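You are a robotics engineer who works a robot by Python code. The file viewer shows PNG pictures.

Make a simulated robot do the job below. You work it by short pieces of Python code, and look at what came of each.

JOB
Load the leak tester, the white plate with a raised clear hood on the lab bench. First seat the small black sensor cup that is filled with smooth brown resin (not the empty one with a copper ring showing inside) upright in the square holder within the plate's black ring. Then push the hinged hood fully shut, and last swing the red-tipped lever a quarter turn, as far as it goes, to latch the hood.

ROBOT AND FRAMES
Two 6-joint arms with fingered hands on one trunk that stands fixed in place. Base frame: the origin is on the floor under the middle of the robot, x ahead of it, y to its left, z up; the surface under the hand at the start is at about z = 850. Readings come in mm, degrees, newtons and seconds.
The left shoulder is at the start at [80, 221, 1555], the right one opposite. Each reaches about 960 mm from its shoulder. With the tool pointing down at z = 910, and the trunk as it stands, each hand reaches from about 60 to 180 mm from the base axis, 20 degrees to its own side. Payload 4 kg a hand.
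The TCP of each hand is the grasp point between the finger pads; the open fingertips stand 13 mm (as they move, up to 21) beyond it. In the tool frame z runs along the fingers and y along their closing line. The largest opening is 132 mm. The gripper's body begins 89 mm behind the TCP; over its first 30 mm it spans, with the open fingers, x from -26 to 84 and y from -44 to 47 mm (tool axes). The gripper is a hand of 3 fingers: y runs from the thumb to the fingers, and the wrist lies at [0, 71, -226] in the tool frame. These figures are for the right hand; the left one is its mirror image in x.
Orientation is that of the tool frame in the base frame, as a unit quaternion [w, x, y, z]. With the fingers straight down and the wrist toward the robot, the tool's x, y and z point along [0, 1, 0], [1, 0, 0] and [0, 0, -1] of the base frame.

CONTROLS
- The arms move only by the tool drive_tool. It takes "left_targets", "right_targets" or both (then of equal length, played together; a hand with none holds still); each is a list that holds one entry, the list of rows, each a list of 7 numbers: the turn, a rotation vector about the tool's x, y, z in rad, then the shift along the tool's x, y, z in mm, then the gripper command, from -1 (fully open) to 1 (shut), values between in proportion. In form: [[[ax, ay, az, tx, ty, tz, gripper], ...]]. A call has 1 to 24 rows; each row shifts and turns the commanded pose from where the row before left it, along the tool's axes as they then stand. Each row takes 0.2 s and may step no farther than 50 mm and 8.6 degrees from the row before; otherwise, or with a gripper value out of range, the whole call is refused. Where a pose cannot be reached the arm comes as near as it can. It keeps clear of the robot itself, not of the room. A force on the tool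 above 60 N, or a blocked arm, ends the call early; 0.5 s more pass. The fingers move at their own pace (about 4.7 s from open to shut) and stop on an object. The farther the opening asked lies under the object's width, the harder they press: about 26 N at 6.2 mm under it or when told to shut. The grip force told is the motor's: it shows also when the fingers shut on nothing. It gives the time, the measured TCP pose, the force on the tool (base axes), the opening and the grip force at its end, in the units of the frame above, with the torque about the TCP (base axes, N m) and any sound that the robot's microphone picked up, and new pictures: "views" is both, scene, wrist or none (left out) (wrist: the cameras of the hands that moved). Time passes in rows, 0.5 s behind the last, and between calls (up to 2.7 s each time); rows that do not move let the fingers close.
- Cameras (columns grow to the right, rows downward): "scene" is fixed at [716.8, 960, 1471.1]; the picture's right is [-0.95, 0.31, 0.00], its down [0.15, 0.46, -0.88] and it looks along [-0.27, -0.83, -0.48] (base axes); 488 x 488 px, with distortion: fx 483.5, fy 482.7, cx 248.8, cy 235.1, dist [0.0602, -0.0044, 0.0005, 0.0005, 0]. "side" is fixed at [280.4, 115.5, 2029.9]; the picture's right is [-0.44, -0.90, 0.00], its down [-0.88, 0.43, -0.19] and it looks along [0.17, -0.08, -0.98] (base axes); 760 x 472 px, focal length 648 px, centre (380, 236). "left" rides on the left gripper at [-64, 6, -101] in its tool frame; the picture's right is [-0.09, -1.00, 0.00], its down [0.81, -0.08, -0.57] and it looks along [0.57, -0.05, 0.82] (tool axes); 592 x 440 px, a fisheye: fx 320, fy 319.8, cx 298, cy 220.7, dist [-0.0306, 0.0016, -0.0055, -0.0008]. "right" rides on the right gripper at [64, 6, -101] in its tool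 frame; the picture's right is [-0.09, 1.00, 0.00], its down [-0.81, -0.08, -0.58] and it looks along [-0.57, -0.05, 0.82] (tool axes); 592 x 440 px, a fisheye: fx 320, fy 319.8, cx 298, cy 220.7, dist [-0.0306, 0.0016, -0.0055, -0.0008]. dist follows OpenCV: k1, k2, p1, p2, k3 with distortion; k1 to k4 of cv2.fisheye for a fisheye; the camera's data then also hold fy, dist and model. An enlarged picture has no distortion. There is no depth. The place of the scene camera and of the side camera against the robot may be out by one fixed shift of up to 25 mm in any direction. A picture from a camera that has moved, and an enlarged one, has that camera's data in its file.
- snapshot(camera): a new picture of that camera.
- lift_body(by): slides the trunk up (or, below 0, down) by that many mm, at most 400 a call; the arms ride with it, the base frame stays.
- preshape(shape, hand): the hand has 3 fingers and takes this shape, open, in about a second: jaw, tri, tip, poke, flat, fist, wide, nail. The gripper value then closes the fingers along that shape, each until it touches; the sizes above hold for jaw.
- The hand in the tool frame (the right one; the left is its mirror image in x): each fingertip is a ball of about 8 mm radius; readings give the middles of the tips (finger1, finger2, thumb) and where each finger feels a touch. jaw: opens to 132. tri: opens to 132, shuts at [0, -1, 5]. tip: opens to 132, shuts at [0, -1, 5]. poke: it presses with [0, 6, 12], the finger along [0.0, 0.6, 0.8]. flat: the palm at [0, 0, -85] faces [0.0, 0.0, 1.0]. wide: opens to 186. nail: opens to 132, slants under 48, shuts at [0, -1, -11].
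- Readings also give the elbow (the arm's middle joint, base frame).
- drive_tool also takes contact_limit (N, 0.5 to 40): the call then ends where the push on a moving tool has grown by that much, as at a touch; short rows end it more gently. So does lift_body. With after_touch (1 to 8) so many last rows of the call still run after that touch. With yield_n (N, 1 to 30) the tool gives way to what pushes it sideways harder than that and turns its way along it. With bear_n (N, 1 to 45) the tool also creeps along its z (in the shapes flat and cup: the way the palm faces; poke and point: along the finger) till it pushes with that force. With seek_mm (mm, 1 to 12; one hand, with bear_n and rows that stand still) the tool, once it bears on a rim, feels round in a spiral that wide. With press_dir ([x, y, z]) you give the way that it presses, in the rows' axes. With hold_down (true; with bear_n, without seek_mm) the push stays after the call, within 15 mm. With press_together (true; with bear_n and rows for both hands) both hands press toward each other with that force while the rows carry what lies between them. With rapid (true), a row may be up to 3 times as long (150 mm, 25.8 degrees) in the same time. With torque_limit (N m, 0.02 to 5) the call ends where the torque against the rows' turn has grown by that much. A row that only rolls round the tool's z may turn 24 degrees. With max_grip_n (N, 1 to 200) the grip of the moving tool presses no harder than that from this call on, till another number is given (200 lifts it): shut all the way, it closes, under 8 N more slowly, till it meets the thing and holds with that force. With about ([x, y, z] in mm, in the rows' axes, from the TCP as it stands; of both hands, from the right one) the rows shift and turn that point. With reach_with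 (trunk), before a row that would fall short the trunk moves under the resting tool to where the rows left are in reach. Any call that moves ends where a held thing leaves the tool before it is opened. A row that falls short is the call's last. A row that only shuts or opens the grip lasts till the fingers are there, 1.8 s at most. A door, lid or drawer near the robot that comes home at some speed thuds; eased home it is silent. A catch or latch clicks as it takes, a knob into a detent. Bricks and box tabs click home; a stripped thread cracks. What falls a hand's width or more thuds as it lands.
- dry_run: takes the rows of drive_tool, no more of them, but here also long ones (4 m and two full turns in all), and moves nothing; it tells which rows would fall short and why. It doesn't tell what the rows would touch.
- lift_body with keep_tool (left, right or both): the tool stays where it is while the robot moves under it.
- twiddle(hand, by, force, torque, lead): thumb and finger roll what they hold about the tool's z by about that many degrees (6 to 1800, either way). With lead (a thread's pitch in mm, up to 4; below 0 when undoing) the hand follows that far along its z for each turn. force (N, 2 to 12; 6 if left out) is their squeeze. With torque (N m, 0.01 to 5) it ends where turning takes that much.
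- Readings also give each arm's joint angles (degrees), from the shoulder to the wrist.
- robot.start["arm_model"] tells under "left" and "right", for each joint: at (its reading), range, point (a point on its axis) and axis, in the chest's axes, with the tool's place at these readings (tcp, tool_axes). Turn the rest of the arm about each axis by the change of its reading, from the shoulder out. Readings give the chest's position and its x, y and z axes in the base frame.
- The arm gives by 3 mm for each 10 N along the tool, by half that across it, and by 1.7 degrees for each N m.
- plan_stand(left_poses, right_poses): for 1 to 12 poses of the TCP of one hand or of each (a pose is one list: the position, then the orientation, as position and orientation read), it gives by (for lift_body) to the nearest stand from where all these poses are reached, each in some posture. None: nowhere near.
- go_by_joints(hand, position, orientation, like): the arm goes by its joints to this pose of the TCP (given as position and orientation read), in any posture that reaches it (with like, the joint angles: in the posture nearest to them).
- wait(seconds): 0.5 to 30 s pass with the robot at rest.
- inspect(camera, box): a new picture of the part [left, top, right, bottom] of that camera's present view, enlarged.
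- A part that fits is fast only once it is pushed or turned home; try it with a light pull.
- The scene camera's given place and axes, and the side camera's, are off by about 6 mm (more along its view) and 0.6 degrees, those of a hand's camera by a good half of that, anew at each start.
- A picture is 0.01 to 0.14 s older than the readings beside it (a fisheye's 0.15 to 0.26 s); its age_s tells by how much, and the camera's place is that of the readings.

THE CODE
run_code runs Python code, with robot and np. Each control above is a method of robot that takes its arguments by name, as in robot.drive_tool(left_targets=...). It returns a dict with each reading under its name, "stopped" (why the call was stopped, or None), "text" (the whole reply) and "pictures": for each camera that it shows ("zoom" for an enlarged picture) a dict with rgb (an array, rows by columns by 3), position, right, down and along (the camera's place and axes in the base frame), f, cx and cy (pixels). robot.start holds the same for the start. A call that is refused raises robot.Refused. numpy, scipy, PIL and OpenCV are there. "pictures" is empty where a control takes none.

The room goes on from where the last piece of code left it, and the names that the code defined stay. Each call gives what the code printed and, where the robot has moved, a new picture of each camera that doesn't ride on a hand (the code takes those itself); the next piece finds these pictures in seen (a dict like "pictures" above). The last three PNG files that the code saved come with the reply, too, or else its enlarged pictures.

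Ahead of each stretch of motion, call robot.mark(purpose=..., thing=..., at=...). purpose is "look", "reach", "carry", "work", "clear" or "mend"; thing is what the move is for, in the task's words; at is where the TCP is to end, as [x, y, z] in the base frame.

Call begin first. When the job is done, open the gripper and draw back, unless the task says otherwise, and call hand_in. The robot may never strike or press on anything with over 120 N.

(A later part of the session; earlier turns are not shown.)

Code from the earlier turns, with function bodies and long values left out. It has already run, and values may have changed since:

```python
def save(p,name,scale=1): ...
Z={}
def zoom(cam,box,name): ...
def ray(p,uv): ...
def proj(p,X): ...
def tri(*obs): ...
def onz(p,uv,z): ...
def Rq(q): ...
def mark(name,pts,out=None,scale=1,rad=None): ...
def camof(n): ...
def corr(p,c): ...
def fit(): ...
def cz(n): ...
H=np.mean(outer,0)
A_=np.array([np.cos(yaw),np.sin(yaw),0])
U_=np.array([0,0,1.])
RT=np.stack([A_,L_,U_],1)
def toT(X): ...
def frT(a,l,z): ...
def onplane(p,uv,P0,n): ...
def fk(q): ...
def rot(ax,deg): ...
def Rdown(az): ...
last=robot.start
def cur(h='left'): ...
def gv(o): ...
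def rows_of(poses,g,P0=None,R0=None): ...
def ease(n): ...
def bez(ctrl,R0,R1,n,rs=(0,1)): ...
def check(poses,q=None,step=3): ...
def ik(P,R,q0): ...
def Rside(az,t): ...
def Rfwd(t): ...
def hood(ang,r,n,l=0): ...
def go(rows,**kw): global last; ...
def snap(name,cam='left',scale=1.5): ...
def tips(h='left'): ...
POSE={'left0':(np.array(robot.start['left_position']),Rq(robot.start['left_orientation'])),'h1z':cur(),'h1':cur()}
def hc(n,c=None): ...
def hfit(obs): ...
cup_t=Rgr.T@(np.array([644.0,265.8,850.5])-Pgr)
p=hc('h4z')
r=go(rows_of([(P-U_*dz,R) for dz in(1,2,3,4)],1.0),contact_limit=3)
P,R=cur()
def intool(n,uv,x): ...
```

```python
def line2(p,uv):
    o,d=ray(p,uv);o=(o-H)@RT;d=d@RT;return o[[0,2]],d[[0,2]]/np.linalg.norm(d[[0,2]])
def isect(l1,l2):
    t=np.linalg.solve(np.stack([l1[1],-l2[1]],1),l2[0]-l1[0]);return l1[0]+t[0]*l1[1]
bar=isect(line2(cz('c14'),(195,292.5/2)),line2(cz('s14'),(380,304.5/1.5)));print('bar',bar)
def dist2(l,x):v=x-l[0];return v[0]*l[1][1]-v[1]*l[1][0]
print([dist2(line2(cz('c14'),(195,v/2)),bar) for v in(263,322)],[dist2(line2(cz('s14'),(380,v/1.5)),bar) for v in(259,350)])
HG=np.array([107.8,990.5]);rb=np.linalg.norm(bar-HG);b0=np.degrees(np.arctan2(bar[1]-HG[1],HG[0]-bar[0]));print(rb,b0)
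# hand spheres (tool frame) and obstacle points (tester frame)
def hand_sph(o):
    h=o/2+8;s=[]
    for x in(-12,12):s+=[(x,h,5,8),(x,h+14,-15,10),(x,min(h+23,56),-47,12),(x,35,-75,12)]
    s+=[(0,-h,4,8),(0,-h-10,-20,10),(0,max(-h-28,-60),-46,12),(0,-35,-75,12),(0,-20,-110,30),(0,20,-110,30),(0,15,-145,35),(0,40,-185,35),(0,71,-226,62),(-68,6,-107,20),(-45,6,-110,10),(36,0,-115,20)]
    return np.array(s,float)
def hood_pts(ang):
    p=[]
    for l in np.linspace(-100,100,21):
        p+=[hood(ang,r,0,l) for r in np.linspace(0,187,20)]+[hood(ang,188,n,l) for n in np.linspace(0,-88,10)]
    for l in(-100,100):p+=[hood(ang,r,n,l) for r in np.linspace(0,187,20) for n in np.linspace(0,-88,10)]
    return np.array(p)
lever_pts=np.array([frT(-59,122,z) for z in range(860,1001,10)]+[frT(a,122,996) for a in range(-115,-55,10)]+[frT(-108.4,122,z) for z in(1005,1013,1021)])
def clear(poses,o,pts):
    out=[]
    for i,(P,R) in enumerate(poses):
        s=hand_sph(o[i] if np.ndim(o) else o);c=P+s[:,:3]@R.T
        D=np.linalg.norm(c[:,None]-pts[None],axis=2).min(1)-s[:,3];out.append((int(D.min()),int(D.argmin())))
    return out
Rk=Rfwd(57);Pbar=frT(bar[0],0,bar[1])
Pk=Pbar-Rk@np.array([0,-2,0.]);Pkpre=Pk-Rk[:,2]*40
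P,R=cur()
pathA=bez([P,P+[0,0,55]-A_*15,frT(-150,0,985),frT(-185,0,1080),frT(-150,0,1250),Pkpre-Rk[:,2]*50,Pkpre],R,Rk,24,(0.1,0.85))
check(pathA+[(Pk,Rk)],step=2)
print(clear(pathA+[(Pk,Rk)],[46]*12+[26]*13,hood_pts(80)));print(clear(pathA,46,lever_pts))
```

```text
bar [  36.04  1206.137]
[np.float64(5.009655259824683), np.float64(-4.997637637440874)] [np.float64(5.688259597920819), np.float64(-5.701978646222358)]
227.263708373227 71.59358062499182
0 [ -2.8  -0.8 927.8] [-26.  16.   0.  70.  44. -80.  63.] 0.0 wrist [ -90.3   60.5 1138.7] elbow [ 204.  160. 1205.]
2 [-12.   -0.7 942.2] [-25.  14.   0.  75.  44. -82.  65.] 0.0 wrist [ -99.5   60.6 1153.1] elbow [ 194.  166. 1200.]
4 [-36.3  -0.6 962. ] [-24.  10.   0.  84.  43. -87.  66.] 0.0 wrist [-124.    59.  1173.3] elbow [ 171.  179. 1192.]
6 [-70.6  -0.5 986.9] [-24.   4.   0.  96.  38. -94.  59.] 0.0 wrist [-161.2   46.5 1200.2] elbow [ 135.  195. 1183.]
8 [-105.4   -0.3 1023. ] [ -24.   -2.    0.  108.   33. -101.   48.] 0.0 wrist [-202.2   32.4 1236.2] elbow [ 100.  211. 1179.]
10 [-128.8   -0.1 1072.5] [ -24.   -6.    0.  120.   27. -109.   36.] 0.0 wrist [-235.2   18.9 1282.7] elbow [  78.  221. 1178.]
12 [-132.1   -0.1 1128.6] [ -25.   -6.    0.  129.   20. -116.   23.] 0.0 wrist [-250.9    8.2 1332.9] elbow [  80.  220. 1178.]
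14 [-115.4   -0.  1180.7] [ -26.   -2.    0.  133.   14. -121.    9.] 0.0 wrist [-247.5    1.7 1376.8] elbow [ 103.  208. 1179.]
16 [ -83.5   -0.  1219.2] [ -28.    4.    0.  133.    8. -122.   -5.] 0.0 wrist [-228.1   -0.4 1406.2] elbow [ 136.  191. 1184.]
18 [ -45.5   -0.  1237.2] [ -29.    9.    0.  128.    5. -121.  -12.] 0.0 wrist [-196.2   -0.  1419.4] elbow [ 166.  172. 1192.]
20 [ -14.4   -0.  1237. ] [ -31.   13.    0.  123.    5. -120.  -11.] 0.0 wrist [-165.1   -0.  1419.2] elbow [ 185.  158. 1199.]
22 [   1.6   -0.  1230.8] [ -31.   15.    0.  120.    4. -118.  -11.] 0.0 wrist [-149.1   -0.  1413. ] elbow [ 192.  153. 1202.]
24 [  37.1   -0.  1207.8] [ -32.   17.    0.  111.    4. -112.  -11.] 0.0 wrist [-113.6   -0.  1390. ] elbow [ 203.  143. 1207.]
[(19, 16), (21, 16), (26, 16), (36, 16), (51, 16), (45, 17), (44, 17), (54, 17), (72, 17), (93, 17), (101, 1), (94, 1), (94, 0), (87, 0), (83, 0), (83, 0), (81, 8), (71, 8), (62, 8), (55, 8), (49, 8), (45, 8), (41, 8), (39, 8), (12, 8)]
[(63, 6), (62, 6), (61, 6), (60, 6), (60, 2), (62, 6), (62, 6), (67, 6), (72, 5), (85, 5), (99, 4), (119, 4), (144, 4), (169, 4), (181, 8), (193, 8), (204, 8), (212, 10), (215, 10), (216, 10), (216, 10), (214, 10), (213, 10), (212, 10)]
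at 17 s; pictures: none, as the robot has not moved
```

```python
Rkpre=Rfwd(65);Pkpre=Pbar-Rkpre[:,2]*35
P,R=cur()
pathA=bez([P,P+[0,0,60]-A_*12,frT(-140,0,985),frT(-150,0,1080),frT(-125,0,1215),Pkpre-A_*55+U_*8,Pkpre],R,Rkpre,24,(0.1,0.8))
q=check(pathA,step=2)
print(clear(pathA,[46]*12+[26]*13,hood_pts(80)));print(clear(pathA,46,lever_pts))
print(clear(pathA[:8],46,np.array([frT(17*np.cos(t),17*np.sin(t),z) for t in np.linspace(0,6.28,30) for z in(915,920,925,930)])))
OP=19
def arcpose(b,gap=0,dr=0):
    # b: polar angle of the bar about the hinge; fingertips ride just behind it
    th=60+(80-60)*np.clip((b0-b)/80,0,1.05);R=Rfwd(th);t=np.radians(b)+(13.4+gap)/rb
    tip=frT(HG[0]-(rb+dr)*np.cos(t),0,HG[1]+(rb+dr)*np.sin(t))
    return tip-R@np.array([0,OP/2+8,5.]),R
bs=np.linspace(b0,b0-80,9)
check([arcpose(b) for b in bs],q,1)
print([clear([arcpose(b)],OP,hood_pts(80-(b0-b)))[0] for b in bs]);print(clear([arcpose(b) for b in bs],OP,lever_pts))
gA=np.interp(np.arange(24),[0,6,16,23],[gv(46),gv(46),gv(25),gv(25)])
print(robot.dry_run(left_targets=[rows_of(pathA,gA)])['text'])
print(np.abs(np.array([np.r_[np.degrees(np.linalg.norm(x[:3])),np.linalg.norm(x[3:6])] for x in rows_of(pathA,gA)])).max(0))
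print(robot.dry_run(left_targets=[rows_of(pathA[1::2]+[arcpose(b) for b in bs],0.5)])['text'])
```

```text
0 [ -2.6  -0.8 927.6] [-26.  16.   0.  69.  44. -80.  63.] 0.0 wrist [ -90.1   60.5 1138.5] elbow [ 205.  160. 1205.]
2 [ -9.3  -0.7 941.6] [-25.  14.   0.  74.  44. -82.  65.] 0.0 wrist [ -96.8   60.5 1152.5] elbow [ 196.  165. 1201.]
4 [-29.5  -0.6 961.4] [-25.  11.   0.  82.  43. -86.  66.] 0.0 wrist [-117.7   58.4 1172.7] elbow [ 176.  176. 1194.]
6 [-59.5  -0.5 985.4] [-25.   4.   0.  94.  37. -91.  58.] 0.0 wrist [-154.7   42.  1197.6] elbow [ 139.  192. 1184.]
8 [ -90.4   -0.3 1018.7] [-26.  -2.   0. 107.  31. -97.  46.] 0.0 wrist [-197.2   24.4 1228.1] elbow [ 100.  211. 1179.]
10 [-110.9   -0.1 1063.8] [ -26.   -7.    0.  118.   24. -101.   32.] 0.0 wrist [-233.6    9.2 1265.6] elbow [  72.  224. 1178.]
12 [-114.2   -0.1 1114.6] [ -26.   -9.    0.  127.   17. -104.   17.] 0.0 wrist [-255.2   -0.6 1304.4] elbow [  62.  229. 1179.]
14 [-100.8   -0.  1162.4] [ -27.   -7.    0.  131.   12. -106.    1.] 0.0 wrist [-259.7   -3.6 1337.5] elbow [  71.  225. 1178.]
16 [ -74.2   -0.  1199. ] [ -27.   -4.    0.  132.    8. -104.  -14.] 0.0 wrist [-248.1   -0.3 1359.2] elbow [  92.  214. 1179.]
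18 [ -41.3   -0.  1218.1] [ -28.    3.    0.  128.    7. -107.  -13.] 0.0 wrist [-215.9   -0.  1377.6] elbow [ 128.  194. 1182.]
20 [ -13.3   -0.  1222.3] [ -30.    7.    0.  124.    7. -106.  -12.] 0.0 wrist [-187.9   -0.  1381.7] elbow [ 150.  180. 1187.]
22 [   2.3   -0.  1221.2] [ -30.    9.    0.  121.    6. -106.  -11.] 0.0 wrist [-172.3   -0.  1380.6] elbow [ 160.  173. 1190.]
23 [   4.3    0.  1220.9] [ -30.    9.    0.  121.    6. -105.  -11.] 0.0 wrist [-170.3   -0.  1380.4] elbow [ 162.  172. 1190.]
[(19, 16), (20, 16), (24, 16), (32, 16), (45, 16), (43, 17), (40, 17), (48, 17), (64, 17), (84, 17), (91, 1), (82, 1), (81, 0), (72, 0), (67, 0), (65, 0), (62, 8), (51, 8), (43, 8), (37, 8), (33, 8), (31, 8), (30, 8), (29, 8)]
[(63, 6), (63, 6), (61, 6), (60, 6), (60, 6), (63, 6), (65, 6), (68, 6), (72, 5), (83, 5), (96, 4), (114, 4), (136, 4), (154, 8), (164, 8), (174, 8), (180, 10), (186, 10), (191, 10), (194, 10), (196, 10), (198, 10), (198, 10), (199, 10)]
[(6, 8), (6, 8), (8, 8), (16, 8), (27, 8), (42, 8), (60, 8), (81, 8)]
0 [  35.8    0.  1197.3] [ -32.   14.    0.  112.    5. -106.  -11.] 0.0 wrist [-124.2   -0.  1371.4] elbow [ 188.  153. 1201.]
1 [  -0.9   -0.  1183.2] [ -30.    7.    0.  118.    6. -103.  -12.] 0.0 wrist [-168.3   -0.  1350.1] elbow [ 149.  179. 1187.]
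2 [ -34.6   -0.  1162.9] [-29.  -1.   0. 122.   7. -97. -14.] 0.0 wrist [-209.2   -0.  1322.3] elbow [ 107.  205. 1180.]
3 [ -64.3   -0.  1136.9] [-27.  -8.   0. 123.   8. -89. -16.] 0.0 wrist [-245.7   -0.  1288.5] elbow [  65.  228. 1179.]
4 [ -89.1   -0.  1106. ] [-25. -15.   0. 122.  10. -79. -19.] 0.0 wrist [-276.9   -0.  1249.6] elbow [  27.  245. 1183.]
5 [-108.2    0.  1071.3] [-23. -19.   0. 119.  12. -69. -23.] 0.0 wrist [-302.2   -0.  1206.5] elbow [  -1.  254. 1189.]
6 [-121.1   -0.  1033.6] [-21. -22.   0. 113.  15. -59. -28.] 0.0 wrist [-320.7   -0.  1160.3] elbow [ -17.  258. 1193.]
7 [-127.3    0.   994.2] [-20. -22.   0. 105.  19. -49. -33.] 0.0 wrist [-332.3   -0.  1112.1] elbow [ -19.  257. 1193.]
8 [-126.6    0.   954.2] [-20. -20.   0.  95.  25. -40. -39.] 0.0 wrist [-336.5   -0.  1063. ] elbow [  -9.  252. 1190.]
[(4, 8), (7, 8), (11, 8), (15, 8), (19, 8), (24, 8), (28, 8), (30, 4), (30, 4)]
[(205, 10), (181, 10), (159, 10), (141, 10), (128, 10), (118, 8), (105, 4), (102, 4), (102, 5)]
every row is in reach
left fingertips at the last pose, as now bent (base frame): [[534.0, -111.0, 1238.0], [550.0, -94.0, 1237.0], [528.0, -88.0, 1198.0]]
[ 9.101 25.592]
every row is in reach
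left fingertips at the last pose, as now bent (base frame): [[438.0, -17.0, 973.0], [454.0, 0.0, 972.0], [439.0, -2.0, 930.0]]
at 17 s; pictures: scene, side
```

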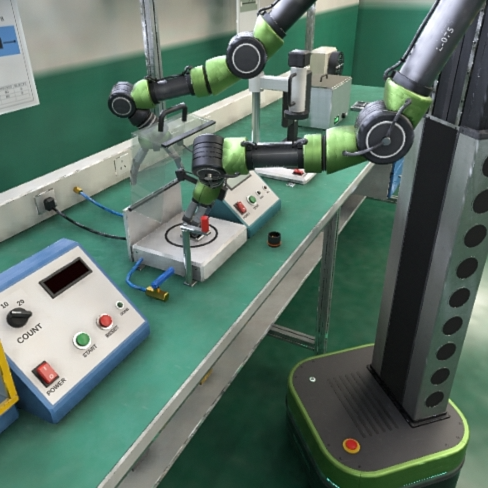

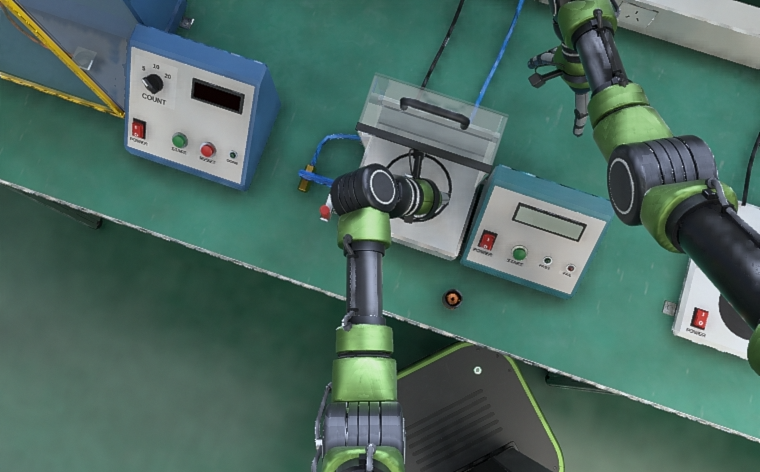

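```python
robot.mark(purpose='clear',thing='resin-filled sensor cup',at=[float(v) for v in cur()[0]])
r=robot.drive_tool(left_targets=[[[0,0,0,0,0,0,gv(46)]]]);last={**last,**r};print(r['left_opening'],r['left_position'],r['left_contact_force'],r.get('left_touch'))
zoom('left',[213,110,373,270],'h6z');POSE['h6z']=cur()
Rkpre=Rfwd(63);Pkpre=Pbar-Rkpre[:,2]*35
P,R=cur()
pathA=bez([P,P+[0,0,60]-A_*12,frT(-140,0,985),frT(-150,0,1080),frT(-125,0,1215),Pkpre-A_*55+U_*6,Pkpre],R,Rkpre,24,(0.08,0.85))
rows=rows_of(pathA,gA);t=robot.dry_run(left_targets=[rows])['text'];print(t)
if r['left_opening']>42 and 'fall short' not in t:
    robot.mark(purpose='reach',thing='hinged hood (its handle)',at=[float(v) for v in arcpose(b0)[0]])
    go(rows);print(toT(Pkpre));snap('h7');POSE['h7']=cur()
    zoom('scene',[130,70,230,170],'c15');Z['c15c']=cz('c15');mark('c15c',tips(),out='c15.png',rad=8,scale=1.6)
```

```text
47.9 [527.3, -90.7, 924.5] [0.0, -0.1, 0.1] None
h6z (592, 592, 3) {'position': array([ 551. , -102.5, 1041.1]), 'right': array([-0.555, -0.831,  0.034]), 'down': array([-0.801,  0.545,  0.247]), 'along': array([-0.223,  0.11 , -0.969]), 'f': 1103.3, 'cx': 315.3, 'cy': 413.1, 'age_s': 0.235}
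every row is in reach
left fingertips at the last pose, as now bent (base frame): [[538.0, -116.0, 1248.0], [557.0, -101.0, 1250.0], [526.0, -87.0, 1192.0]]
time_s: 23.7
left_position: [533.4, -96.0, 1222.4]
left_orientation: [0.485, 0.787, 0.326, 0.198]
left_contact_force: [-0.4, -0.3, -0.4]
left_wrist_torque: [-0.02, 0.01, 0.0]
left_opening: 24.6
left_gripper_force: 0.1
left_shape: jaw
left_fingertips: [[-12.1, 20.4, 4.7], [11.7, 19.7, 4.7], [0.4, -22.6, 3.5]]
left_joint angles: [-30.5, 9.7, 0.0, 121.5, 6.2, -108.4, -11.5]
left_elbow: [166.4, 169.8, 1193.7]
right_position: [569.0, -400.4, 942.2]
right_orientation: [-0.001, 0.707, 0.707, -0.001]
right_contact_force: [-0.6, 0.1, -0.1]
right_wrist_torque: [0.02, 0.0, -0.01]
right_opening: 132.1
right_gripper_force: 0.1
right_shape: jaw
right_fingertips: [[12.3, 73.9, 4.8], [-11.7, 74.2, 4.8], [-0.2, -75.3, 3.8]]
right_joint angles: [17.7, 37.5, 0.0, 40.0, -12.5, -115.6, -19.2]
right_elbow: [327.6, -299.9, 1281.3]
left joints allow a turn about the tool's z of: [150.0, -180.0]
trunk travel left (down, up): [-808.0, 32.0]
chest position: [3.8, -1.4, 1555.1]
chest axes: [[1.0, 0.0, -0.0027], [0.0, 1.0, 0.0009], [0.0027, -0.0009, 1.0]]
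T [   4.6   -0.  1222.4]
[   4.9    0.  1222. ]
c15 (488, 488, 3) {'position': array([ 716.8,  960. , 1471.1]), 'right': array([-0.95 ,  0.313,  0.   ]), 'down': array([ 0.151,  0.457, -0.876]), 'along': array([-0.274, -0.833, -0.481]), 'f': 2368.2, 'cx': 579.6, 'cy': 805.3, 'age_s': 0.096}
at 24 s; pictures: scene, side, h6z.png, h7.png, c15.png
```

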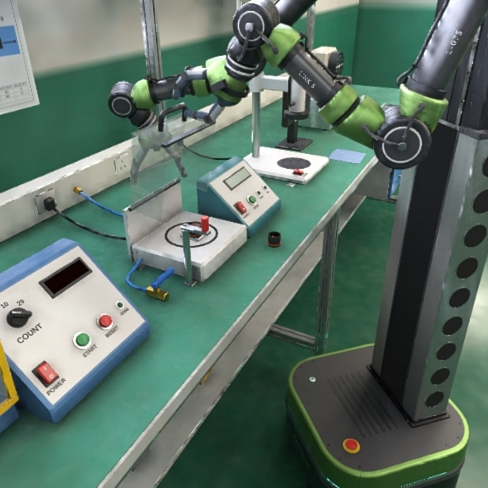

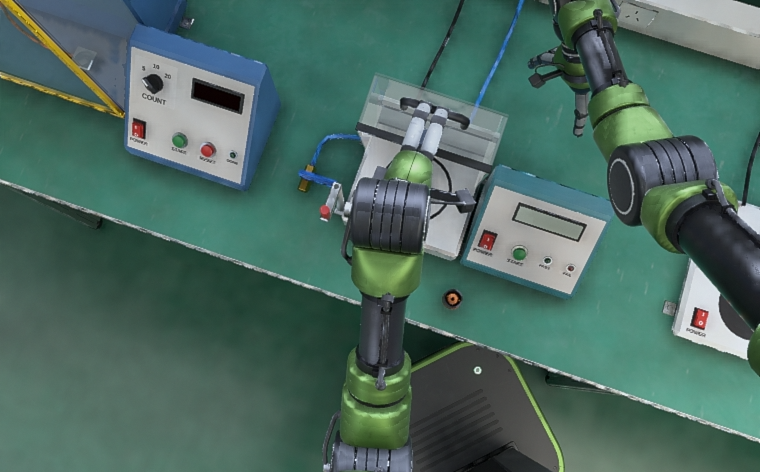

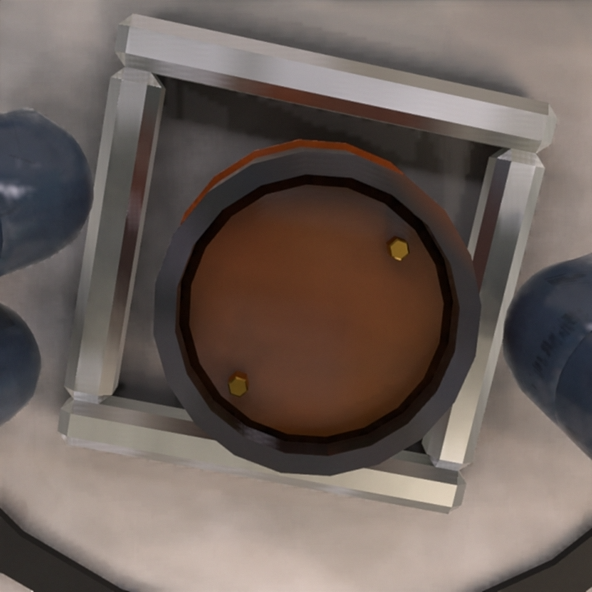

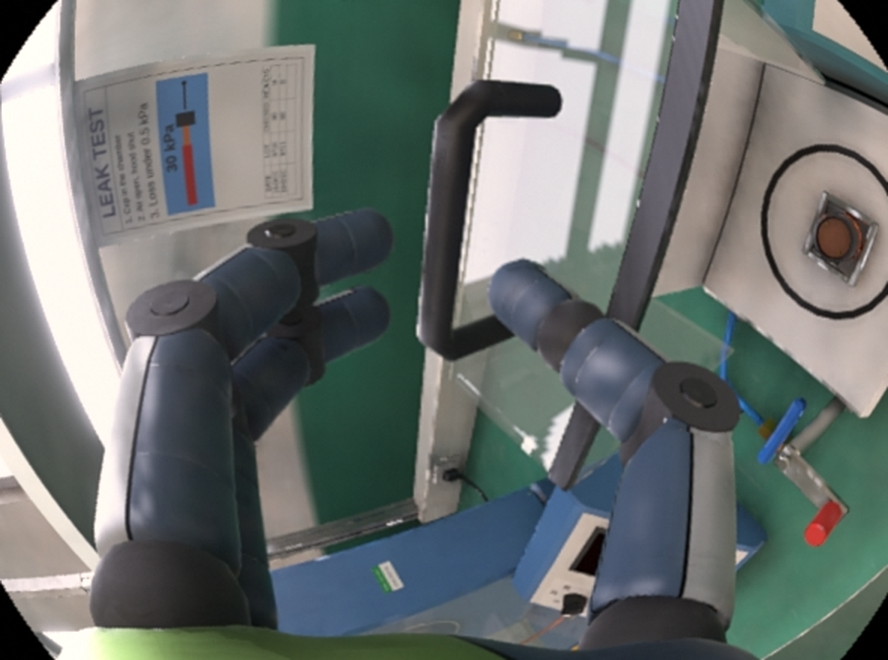

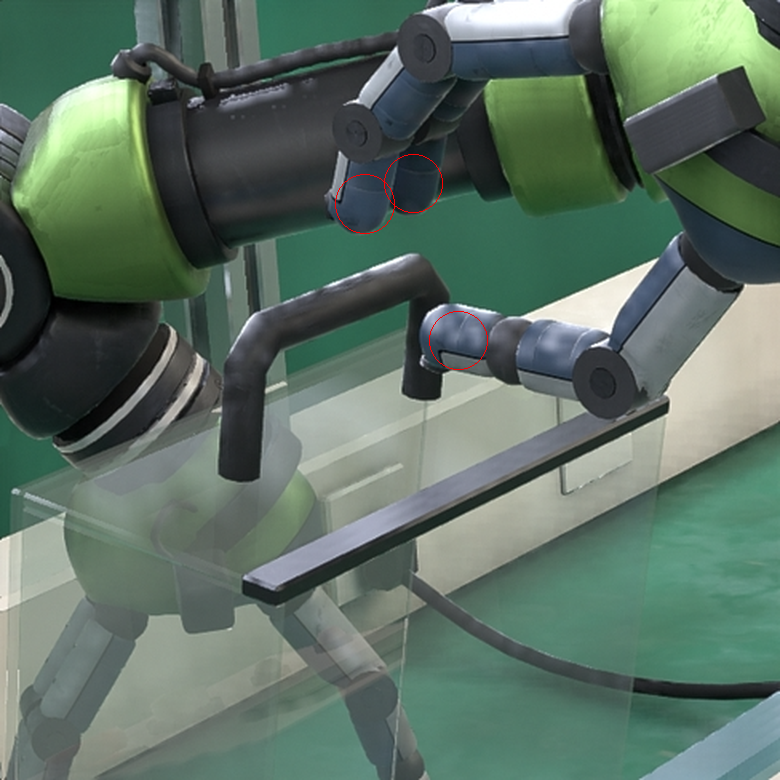

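```python
zoom('scene',[170,205,220,255],'c16');save(Z['c16'],'c16.png',1.5)
zoom('left',[515,118,592,198],'h7z');POSE['h7z']=cur()
Z['h7c']=hc('h7');mark('h7c',np.r_[[frT(bar[0],l,bar[1]) for l in(-35,0,35)],tips()],out='h7m.png',scale=1.5,rad=5.4)
```

```text
c16 (488, 488, 3) {'position': array([ 716.8,  960. , 1471.1]), 'right': array([-0.95 ,  0.313,  0.   ]), 'down': array([ 0.151,  0.457, -0.876]), 'along': array([-0.274, -0.833, -0.481]), 'f': 4709.0, 'cx': 767.4, 'cy': 293.5, 'age_s': 0.096}
h7z (592, 592, 3) {'position': array([ 426. ,  -79. , 1272.3]), 'right': array([-0.385,  0.251, -0.888]), 'down': array([0.191, 0.963, 0.189]), 'along': array([ 0.903, -0.097, -0.419]), 'f': 872.9, 'cx': -719.7, 'cy': 562.6, 'age_s': 0.237}
at 24 s; pictures: c16.png, h7z.png, h7m.png
```

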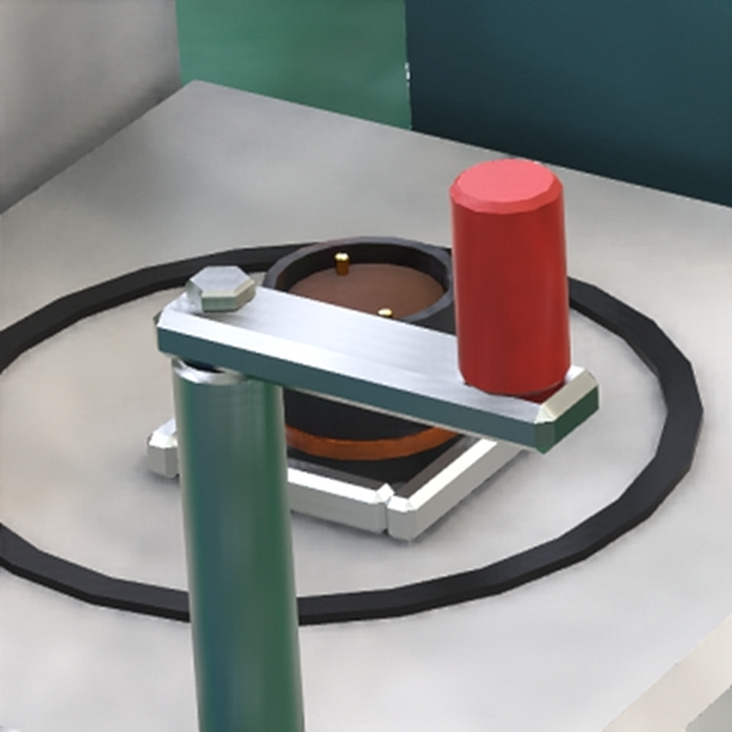

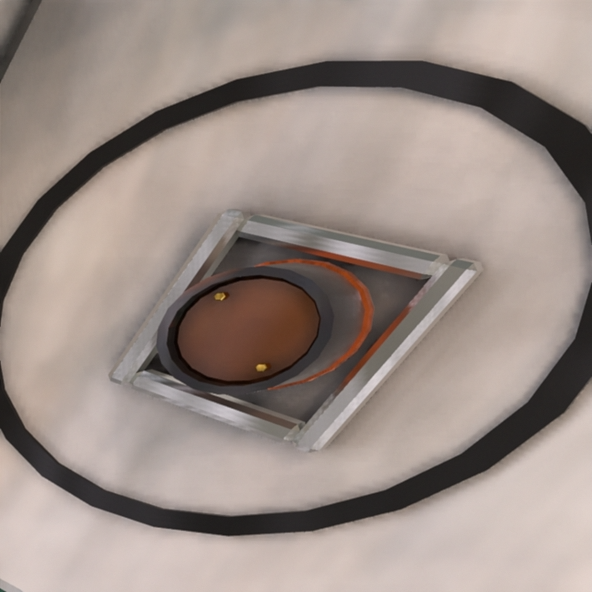

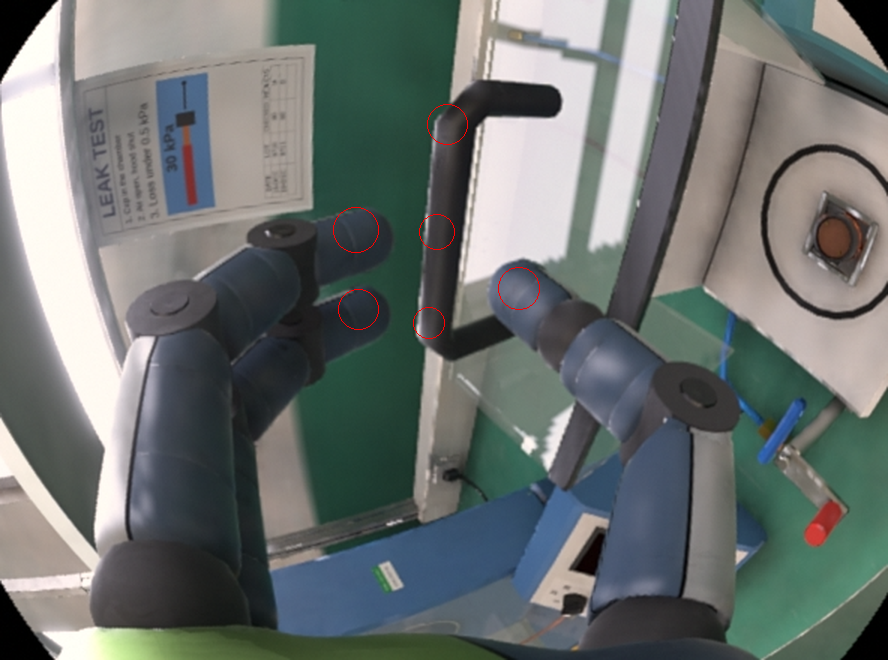

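```python
def arcpose(b,gap=0,dr=0):
    th=58+(80-58)*np.clip((b0-b)/80,0,1.1);R=Rfwd(th);t=np.radians(b)+(13.4+gap)/rb
    tip=frT(HG[0]-(rb+dr)*np.cos(t),0,HG[1]+(rb+dr)*np.sin(t))
    return tip-R@np.array([0,OP/2+8,5.]),R
Pe,Re=arcpose(b0,1.5,0.5);P,R=cur()
pathB=bez([P,Pbar-Re[:,2]*3,Pbar+Re[:,2]*6-Re[:,1]*1.5,Pe],R,Re,7)
oB=[25,25,25,25,22,19,19]
barpts=np.array([frT(bar[0],l,bar[1]) for l in range(-40,41,2)])
print(clear(pathB,oB,barpts),clear(pathB,oB,hood_pts(80)))
r=go(rows_of(pathB,[gv(o) for o in oB]));print(toT(Pe),toT(tips()))
if not r['stopped'] and np.linalg.norm(r['left_contact_force'])<4:
    robot.mark(purpose='work',thing='hinged hood, push it shut',at=[float(v) for v in arcpose(b0-80)[0]])
    r=go(rows_of([arcpose(b0-d) for d in np.linspace(.8,7,6)],gv(OP)),contact_limit=20);print(toT(arcpose(b0-7)[0]))
snap('h8');POSE['h8']=cur()
zoom('scene',[130,80,230,180],'c17');save(Z['c17'],'c17.png',1.6)
```

```text
[(26, 4), (21, 4), (16, 4), (11, 4), (9, 0), (8, 0), (6, 4)] [(30, 8), (26, 8), (21, 8), (16, 8), (11, 8), (7, 8), (6, 8)]
time_s: 25.5
left_position: [557.4, -117.7, 1198.9]
left_orientation: [0.449, 0.806, 0.336, 0.188]
left_contact_force: [-0.8, 0.2, -0.3]
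left_wrist_torque: [-0.03, -0.01, 0.02]
left_opening: 19.3
left_gripper_force: 0.0
left_shape: jaw
left_fingertips: [[-12.0, 18.9, 5.2], [12.1, 17.6, 5.1], [-0.1, -17.4, 3.6]]
left_joint angles: [-32.1, 15.0, 0.0, 112.3, 4.1, -109.3, -10.7]
left_elbow: [195.6, 149.6, 1202.0]
right_position: [569.0, -400.4, 942.1]
right_orientation: [-0.001, 0.707, 0.707, -0.001]
right_contact_force: [0.0, 0.3, -0.1]
right_wrist_torque: [0.03, 0.03, -0.04]
right_opening: 132.1
right_gripper_force: 0.1
right_shape: jaw
right_fingertips: [[12.3, 73.9, 4.8], [-11.7, 74.2, 4.8], [-0.2, -75.3, 3.8]]
right_joint angles: [17.7, 37.5, 0.0, 40.1, -12.5, -115.7, -19.2]
right_elbow: [327.6, -299.9, 1281.3]
left joints allow a turn about the tool's z of: [150.0, -180.0]
trunk travel left (down, up): [-808.0, 32.0]
chest position: [3.9, -1.5, 1555.1]
chest axes: [[1.0, 0.0, -0.0027], [0.0, 1.0, 0.001], [0.0027, -0.001, 1.0]]
T [  37.     1.5 1198.9]
[  36.7    0.  1198.7] [[  51.3  -10.5 1212.2]
 [  50.5   13.6 1211.2]
 [  30.9    1.4 1182.2]]
time_s: 27.2
left_position: [536.3, -98.6, 1189.2]
left_orientation: [0.462, 0.799, 0.334, 0.191]
left_contact_force: [1.9, -1.1, 1.4]
left_wrist_torque: [0.03, 0.05, -0.01]
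left_opening: 19.0
left_gripper_force: 0.1
left_shape: jaw
left_fingertips: [[-12.0, 18.9, 5.2], [11.8, 18.2, 6.2], [-0.1, -17.4, 3.6]]
left_touch: [[-10.5, 11.5, 0.9], [11.8, 12.2, 0.9], -]
left_joint angles: [-31.2, 9.7, 0.0, 116.9, 4.9, -107.0, -11.2]
left_elbow: [169.4, 168.6, 1193.3]
right_position: [569.0, -400.4, 942.1]
right_orientation: [-0.001, 0.707, 0.707, -0.001]
right_contact_force: [1.0, 0.4, -0.6]
right_wrist_torque: [0.04, -0.02, 0.01]
right_opening: 132.1
right_gripper_force: 0.1
right_shape: jaw
right_fingertips: [[12.3, 73.9, 4.8], [-11.7, 74.2, 4.8], [-0.2, -75.3, 3.8]]
right_joint angles: [17.7, 37.5, 0.0, 40.1, -12.5, -115.7, -19.2]
right_elbow: [327.6, -299.9, 1281.3]
left joints allow a turn about the tool's z of: [150.0, -180.0]
trunk travel left (down, up): [-808.0, 32.0]
chest position: [4.1, -1.5, 1555.2]
chest axes: [[1.0, 0.0, -0.0028], [0.0, 1.0, 0.001], [0.0028, -0.001, 1.0]]
T [   8.5    0.2 1189.2]
[   9.5   -0.  1188.5]
c17 (488, 488, 3) {'position': array([ 716.8,  960. , 1471.1]), 'right': array([-0.95 ,  0.313,  0.   ]), 'down': array([ 0.151,  0.457, -0.876]), 'along': array([-0.274, -0.833, -0.481]), 'f': 2368.2, 'cx': 579.6, 'cy': 756.9, 'age_s': 0.114}
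at 27 s; pictures: scene, side, h8.png, c17.png
```

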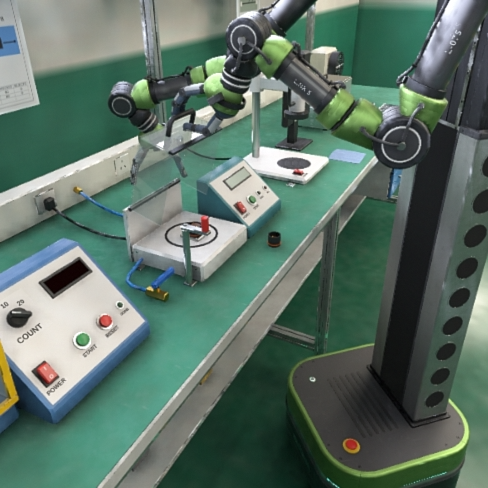

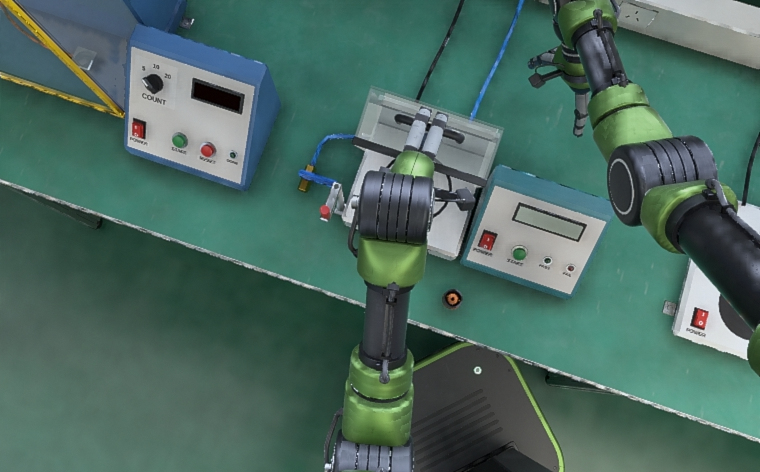

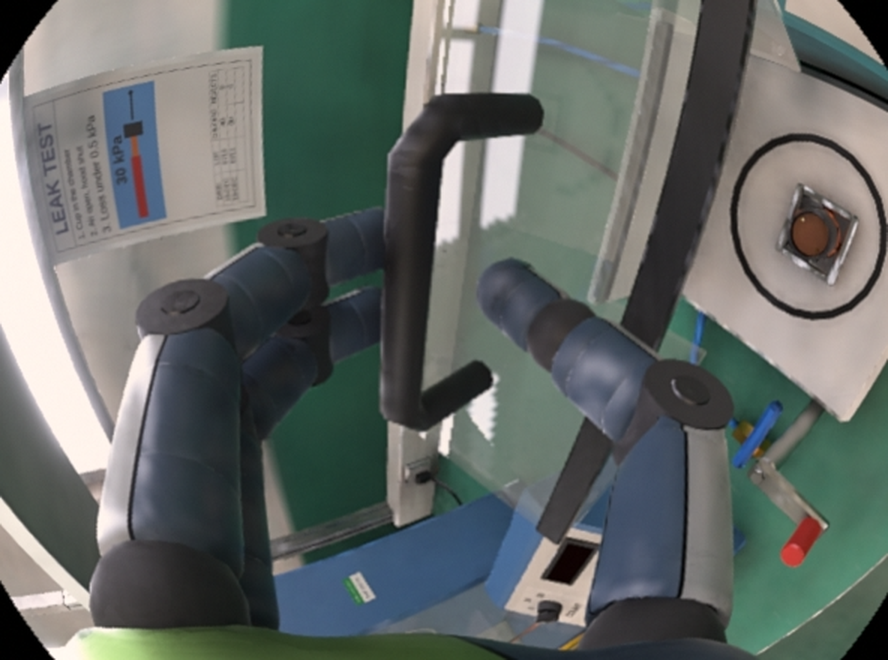

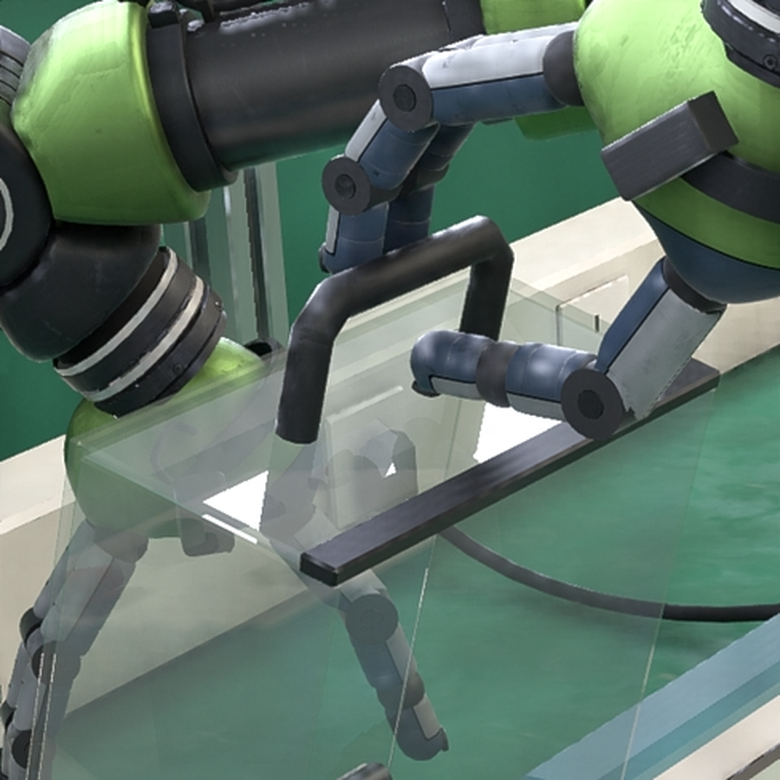

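```python
n=24;e=0.75*ease(n)+0.25*np.arange(1,n+1)/n
pathC=[arcpose(b0-7-67*x,0,-1.5*x) for x in e]
rows=rows_of(pathC,gv(OP));t=robot.dry_run(left_targets=[rows])['text'];print(t)
import re,ast
def pred_err(t,pose):
    T=np.array(ast.literal_eval(re.search(r'\[\[.*\]\]',t).group(0)));return (T-(pose[0]+np.array(last['left_fingertips'])@pose[1].T)).mean(0)
er=pred_err(t,pathC[-1]);print(er@RT)
pathC=[(p-er*x,R) for (p,R),x in zip(pathC,e)]
if 'fall short' not in t and np.linalg.norm(er)<6:
    r=go(rows_of(pathC,gv(OP)));print(toT(arcpose(b0-74,0,-1.5)[0]),toT(tips()))
snap('h9');POSE['h9']=cur()
zoom('scene',[115,180,265,300],'c18');save(Z['c18'],'c18.png',1.8)
```

```text
every row is in reach
left fingertips at the last pose, as now bent (base frame): [[437.0, -18.0, 995.0], [455.0, -1.0, 995.0], [440.0, -3.0, 960.0]]
[-1.143  0.005 -0.288]
time_s: 32.6
left_position: [439.9, -3.5, 981.2]
left_orientation: [0.582, 0.718, 0.297, 0.24]
left_contact_force: [1.2, -0.6, 1.6]
left_wrist_torque: [-0.04, -0.01, 0.01]
left_opening: 19.2
left_gripper_force: 0.0
left_shape: jaw
left_fingertips: [[-12.3, 16.2, 5.2], [12.0, 17.0, 4.5], [-0.1, -17.4, 3.6]]
left_touch: [[-12.2, 9.8, 5.1], [12.0, 10.2, 5.2], -]
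left_joint angles: [-20.3, -21.8, 0.0, 102.0, 20.9, -46.7, -34.6]
left_elbow: [-18.5, 258.2, 1192.8]
right_position: [568.9, -400.0, 942.5]
right_orientation: [-0.001, 0.707, 0.707, -0.001]
right_contact_force: [-0.4, -0.1, -1.3]
right_wrist_torque: [-0.02, -0.01, 0.01]
right_opening: 132.1
right_gripper_force: 0.0
right_shape: jaw
right_fingertips: [[12.3, 73.9, 4.8], [-11.7, 74.2, 4.8], [-0.2, -75.3, 3.8]]
right_joint angles: [17.7, 37.7, 0.0, 39.6, -12.5, -115.4, -19.1]
right_elbow: [324.9, -299.6, 1282.7]
left joints allow a turn about the tool's z of: [130.0, -190.0]
trunk travel left (down, up): [-808.0, 32.0]
chest position: [2.6, -1.7, 1554.6]
chest axes: [[1.0, 0.0, -0.002], [0.0, 1.0, 0.0005], [0.002, -0.0005, 1.0]]
T [-126.9   -0.3  981.2]
[-126.4    0.   978.2] [[-118.5  -12.6  996. ]
 [-118.9   11.7  996.9]
 [-127.    -0.4  963.4]]
c18 (488, 488, 3) {'position': array([ 716.8,  960. , 1471.1]), 'right': array([-0.95 ,  0.313,  0.   ]), 'down': array([ 0.151,  0.457, -0.876]), 'along': array([-0.274, -0.833, -0.481]), 'f': 1578.4, 'cx': 434.9, 'cy': 227.9, 'age_s': 0.106}
at 33 s; pictures: scene, side, h9.png, c18.png
```

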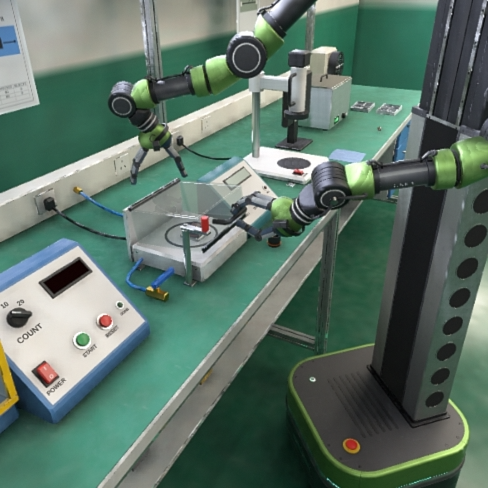

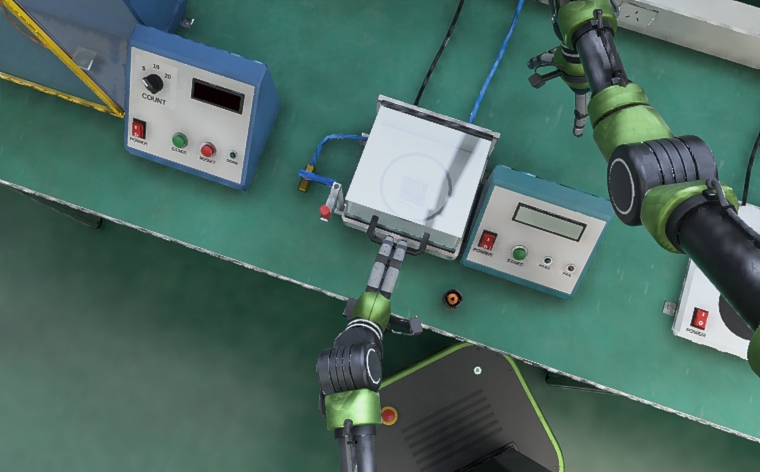

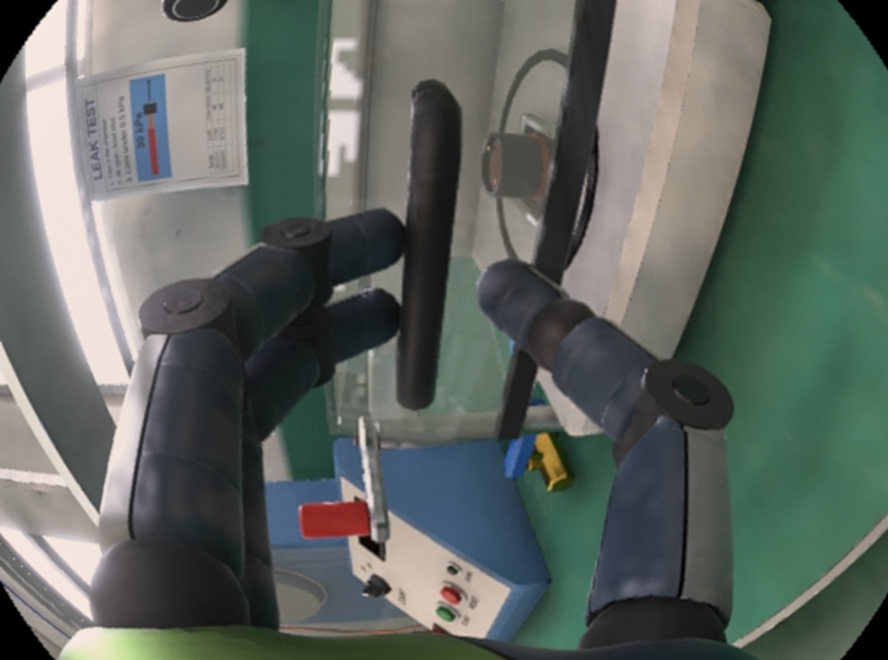

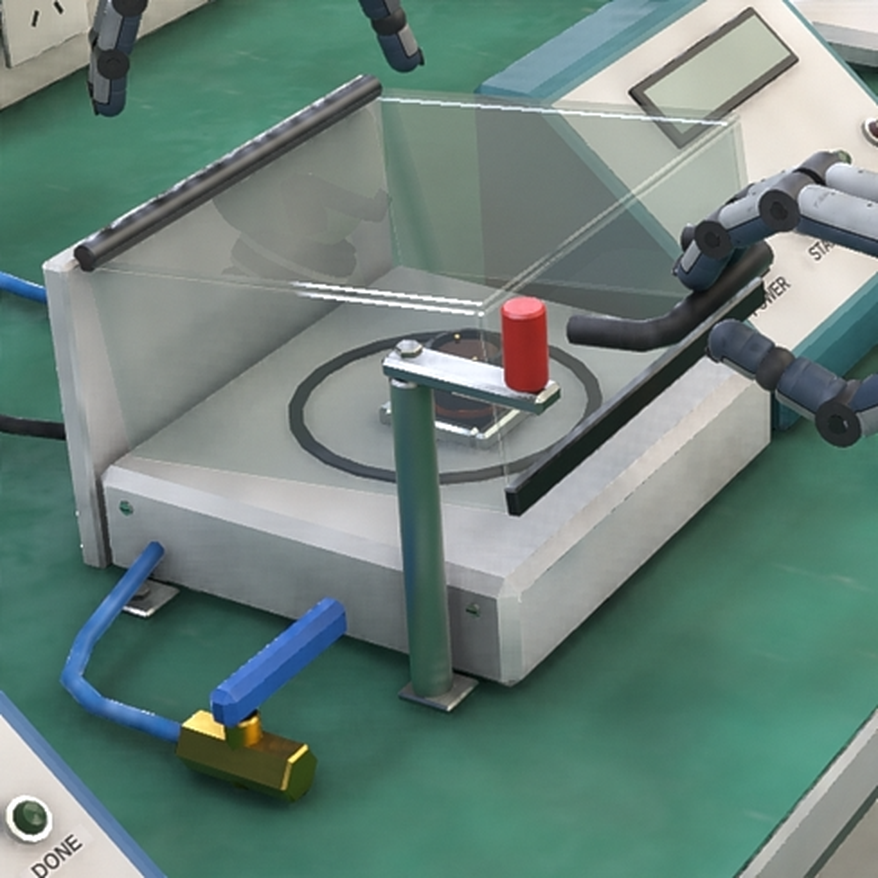

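```python
ds=[74.8,76,77.1,78.1,79,79.7,80.3,80.9,81.5,82.1,82.7,83.3,83.9]
r=go(rows_of([arcpose(b0-d,0,-2.5) for d in ds],gv(OP)),contact_limit=7);print(toT(tips()))
snap('h10');POSE['h10']=cur()
zoom('scene',[115,180,265,300],'c19');save(Z['c19'],'c19.png',1.8)
zoom('scene',[170,210,235,275],'c20');save(Z['c20'],'c20.png',1.6)
```

```text
time_s: 36.0
left_position: [447.3, -9.0, 944.2]
left_orientation: [0.6, 0.7, 0.292, 0.254]
left_contact_force: [3.4, -4.7, 5.9]
left_wrist_torque: [0.02, 0.01, -0.01]
left_opening: 18.5
left_gripper_force: 0.0
left_shape: jaw
left_fingertips: [[-11.5, 18.4, 5.6], [12.0, 18.4, 6.1], [-0.1, -17.4, 3.6]]
left_touch: [[-11.0, 13.7, 2.3], [12.3, 13.8, 1.9], -]
left_joint angles: [-20.5, -19.1, 0.0, 91.9, 26.2, -36.8, -40.2]
left_elbow: [-0.1, 252.2, 1190.3]
right_position: [569.1, -400.8, 942.0]
right_orientation: [-0.001, 0.707, 0.707, -0.001]
right_contact_force: [-0.7, -0.2, 1.1]
right_wrist_torque: [-0.01, -0.01, -0.01]
right_opening: 132.1
right_gripper_force: 0.1
right_shape: jaw
right_fingertips: [[12.3, 73.9, 4.8], [-11.7, 74.2, 4.8], [-0.2, -75.3, 3.8]]
right_joint angles: [17.7, 37.7, 0.0, 39.6, -12.5, -115.5, -19.1]
right_elbow: [324.9, -299.6, 1282.7]
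left joints allow a turn about the tool's z of: [130.0, -180.0]
trunk travel left (down, up): [-808.0, 32.0]
chest position: [2.7, -2.8, 1555.4]
chest axes: [[1.0, -0.0002, -0.0022], [0.0002, 1.0, 0.0014], [0.0022, -0.0014, 1.0]]
stopped in row 13 (left hand): the force on the tool changed by as much as was asked; the commanded pose now lies on the row's line, as far along as the tool got
T [-117.8    1.   944.2]
[[-109.4  -10.5  961.5]
 [-109.    13.   961.5]
 [-116.8    1.   926.5]]
c19 (488, 488, 3) {'position': array([ 716.8,  960. , 1471.1]), 'right': array([-0.95 ,  0.313,  0.   ]), 'down': array([ 0.151,  0.457, -0.876]), 'along': array([-0.274, -0.833, -0.481]), 'f': 1578.4, 'cx': 434.9, 'cy': 227.9, 'age_s': 0.107}
c20 (488, 488, 3) {'position': array([ 716.8,  960. , 1471.1]), 'right': array([-0.95 ,  0.313,  0.   ]), 'down': array([ 0.151,  0.457, -0.876]), 'along': array([-0.274, -0.833, -0.481]), 'f': 3624.6, 'cx': 590.6, 'cy': 188.7, 'age_s': 0.107}
at 36 s; pictures: scene, side, h10.png, c19.png, c20.png
```

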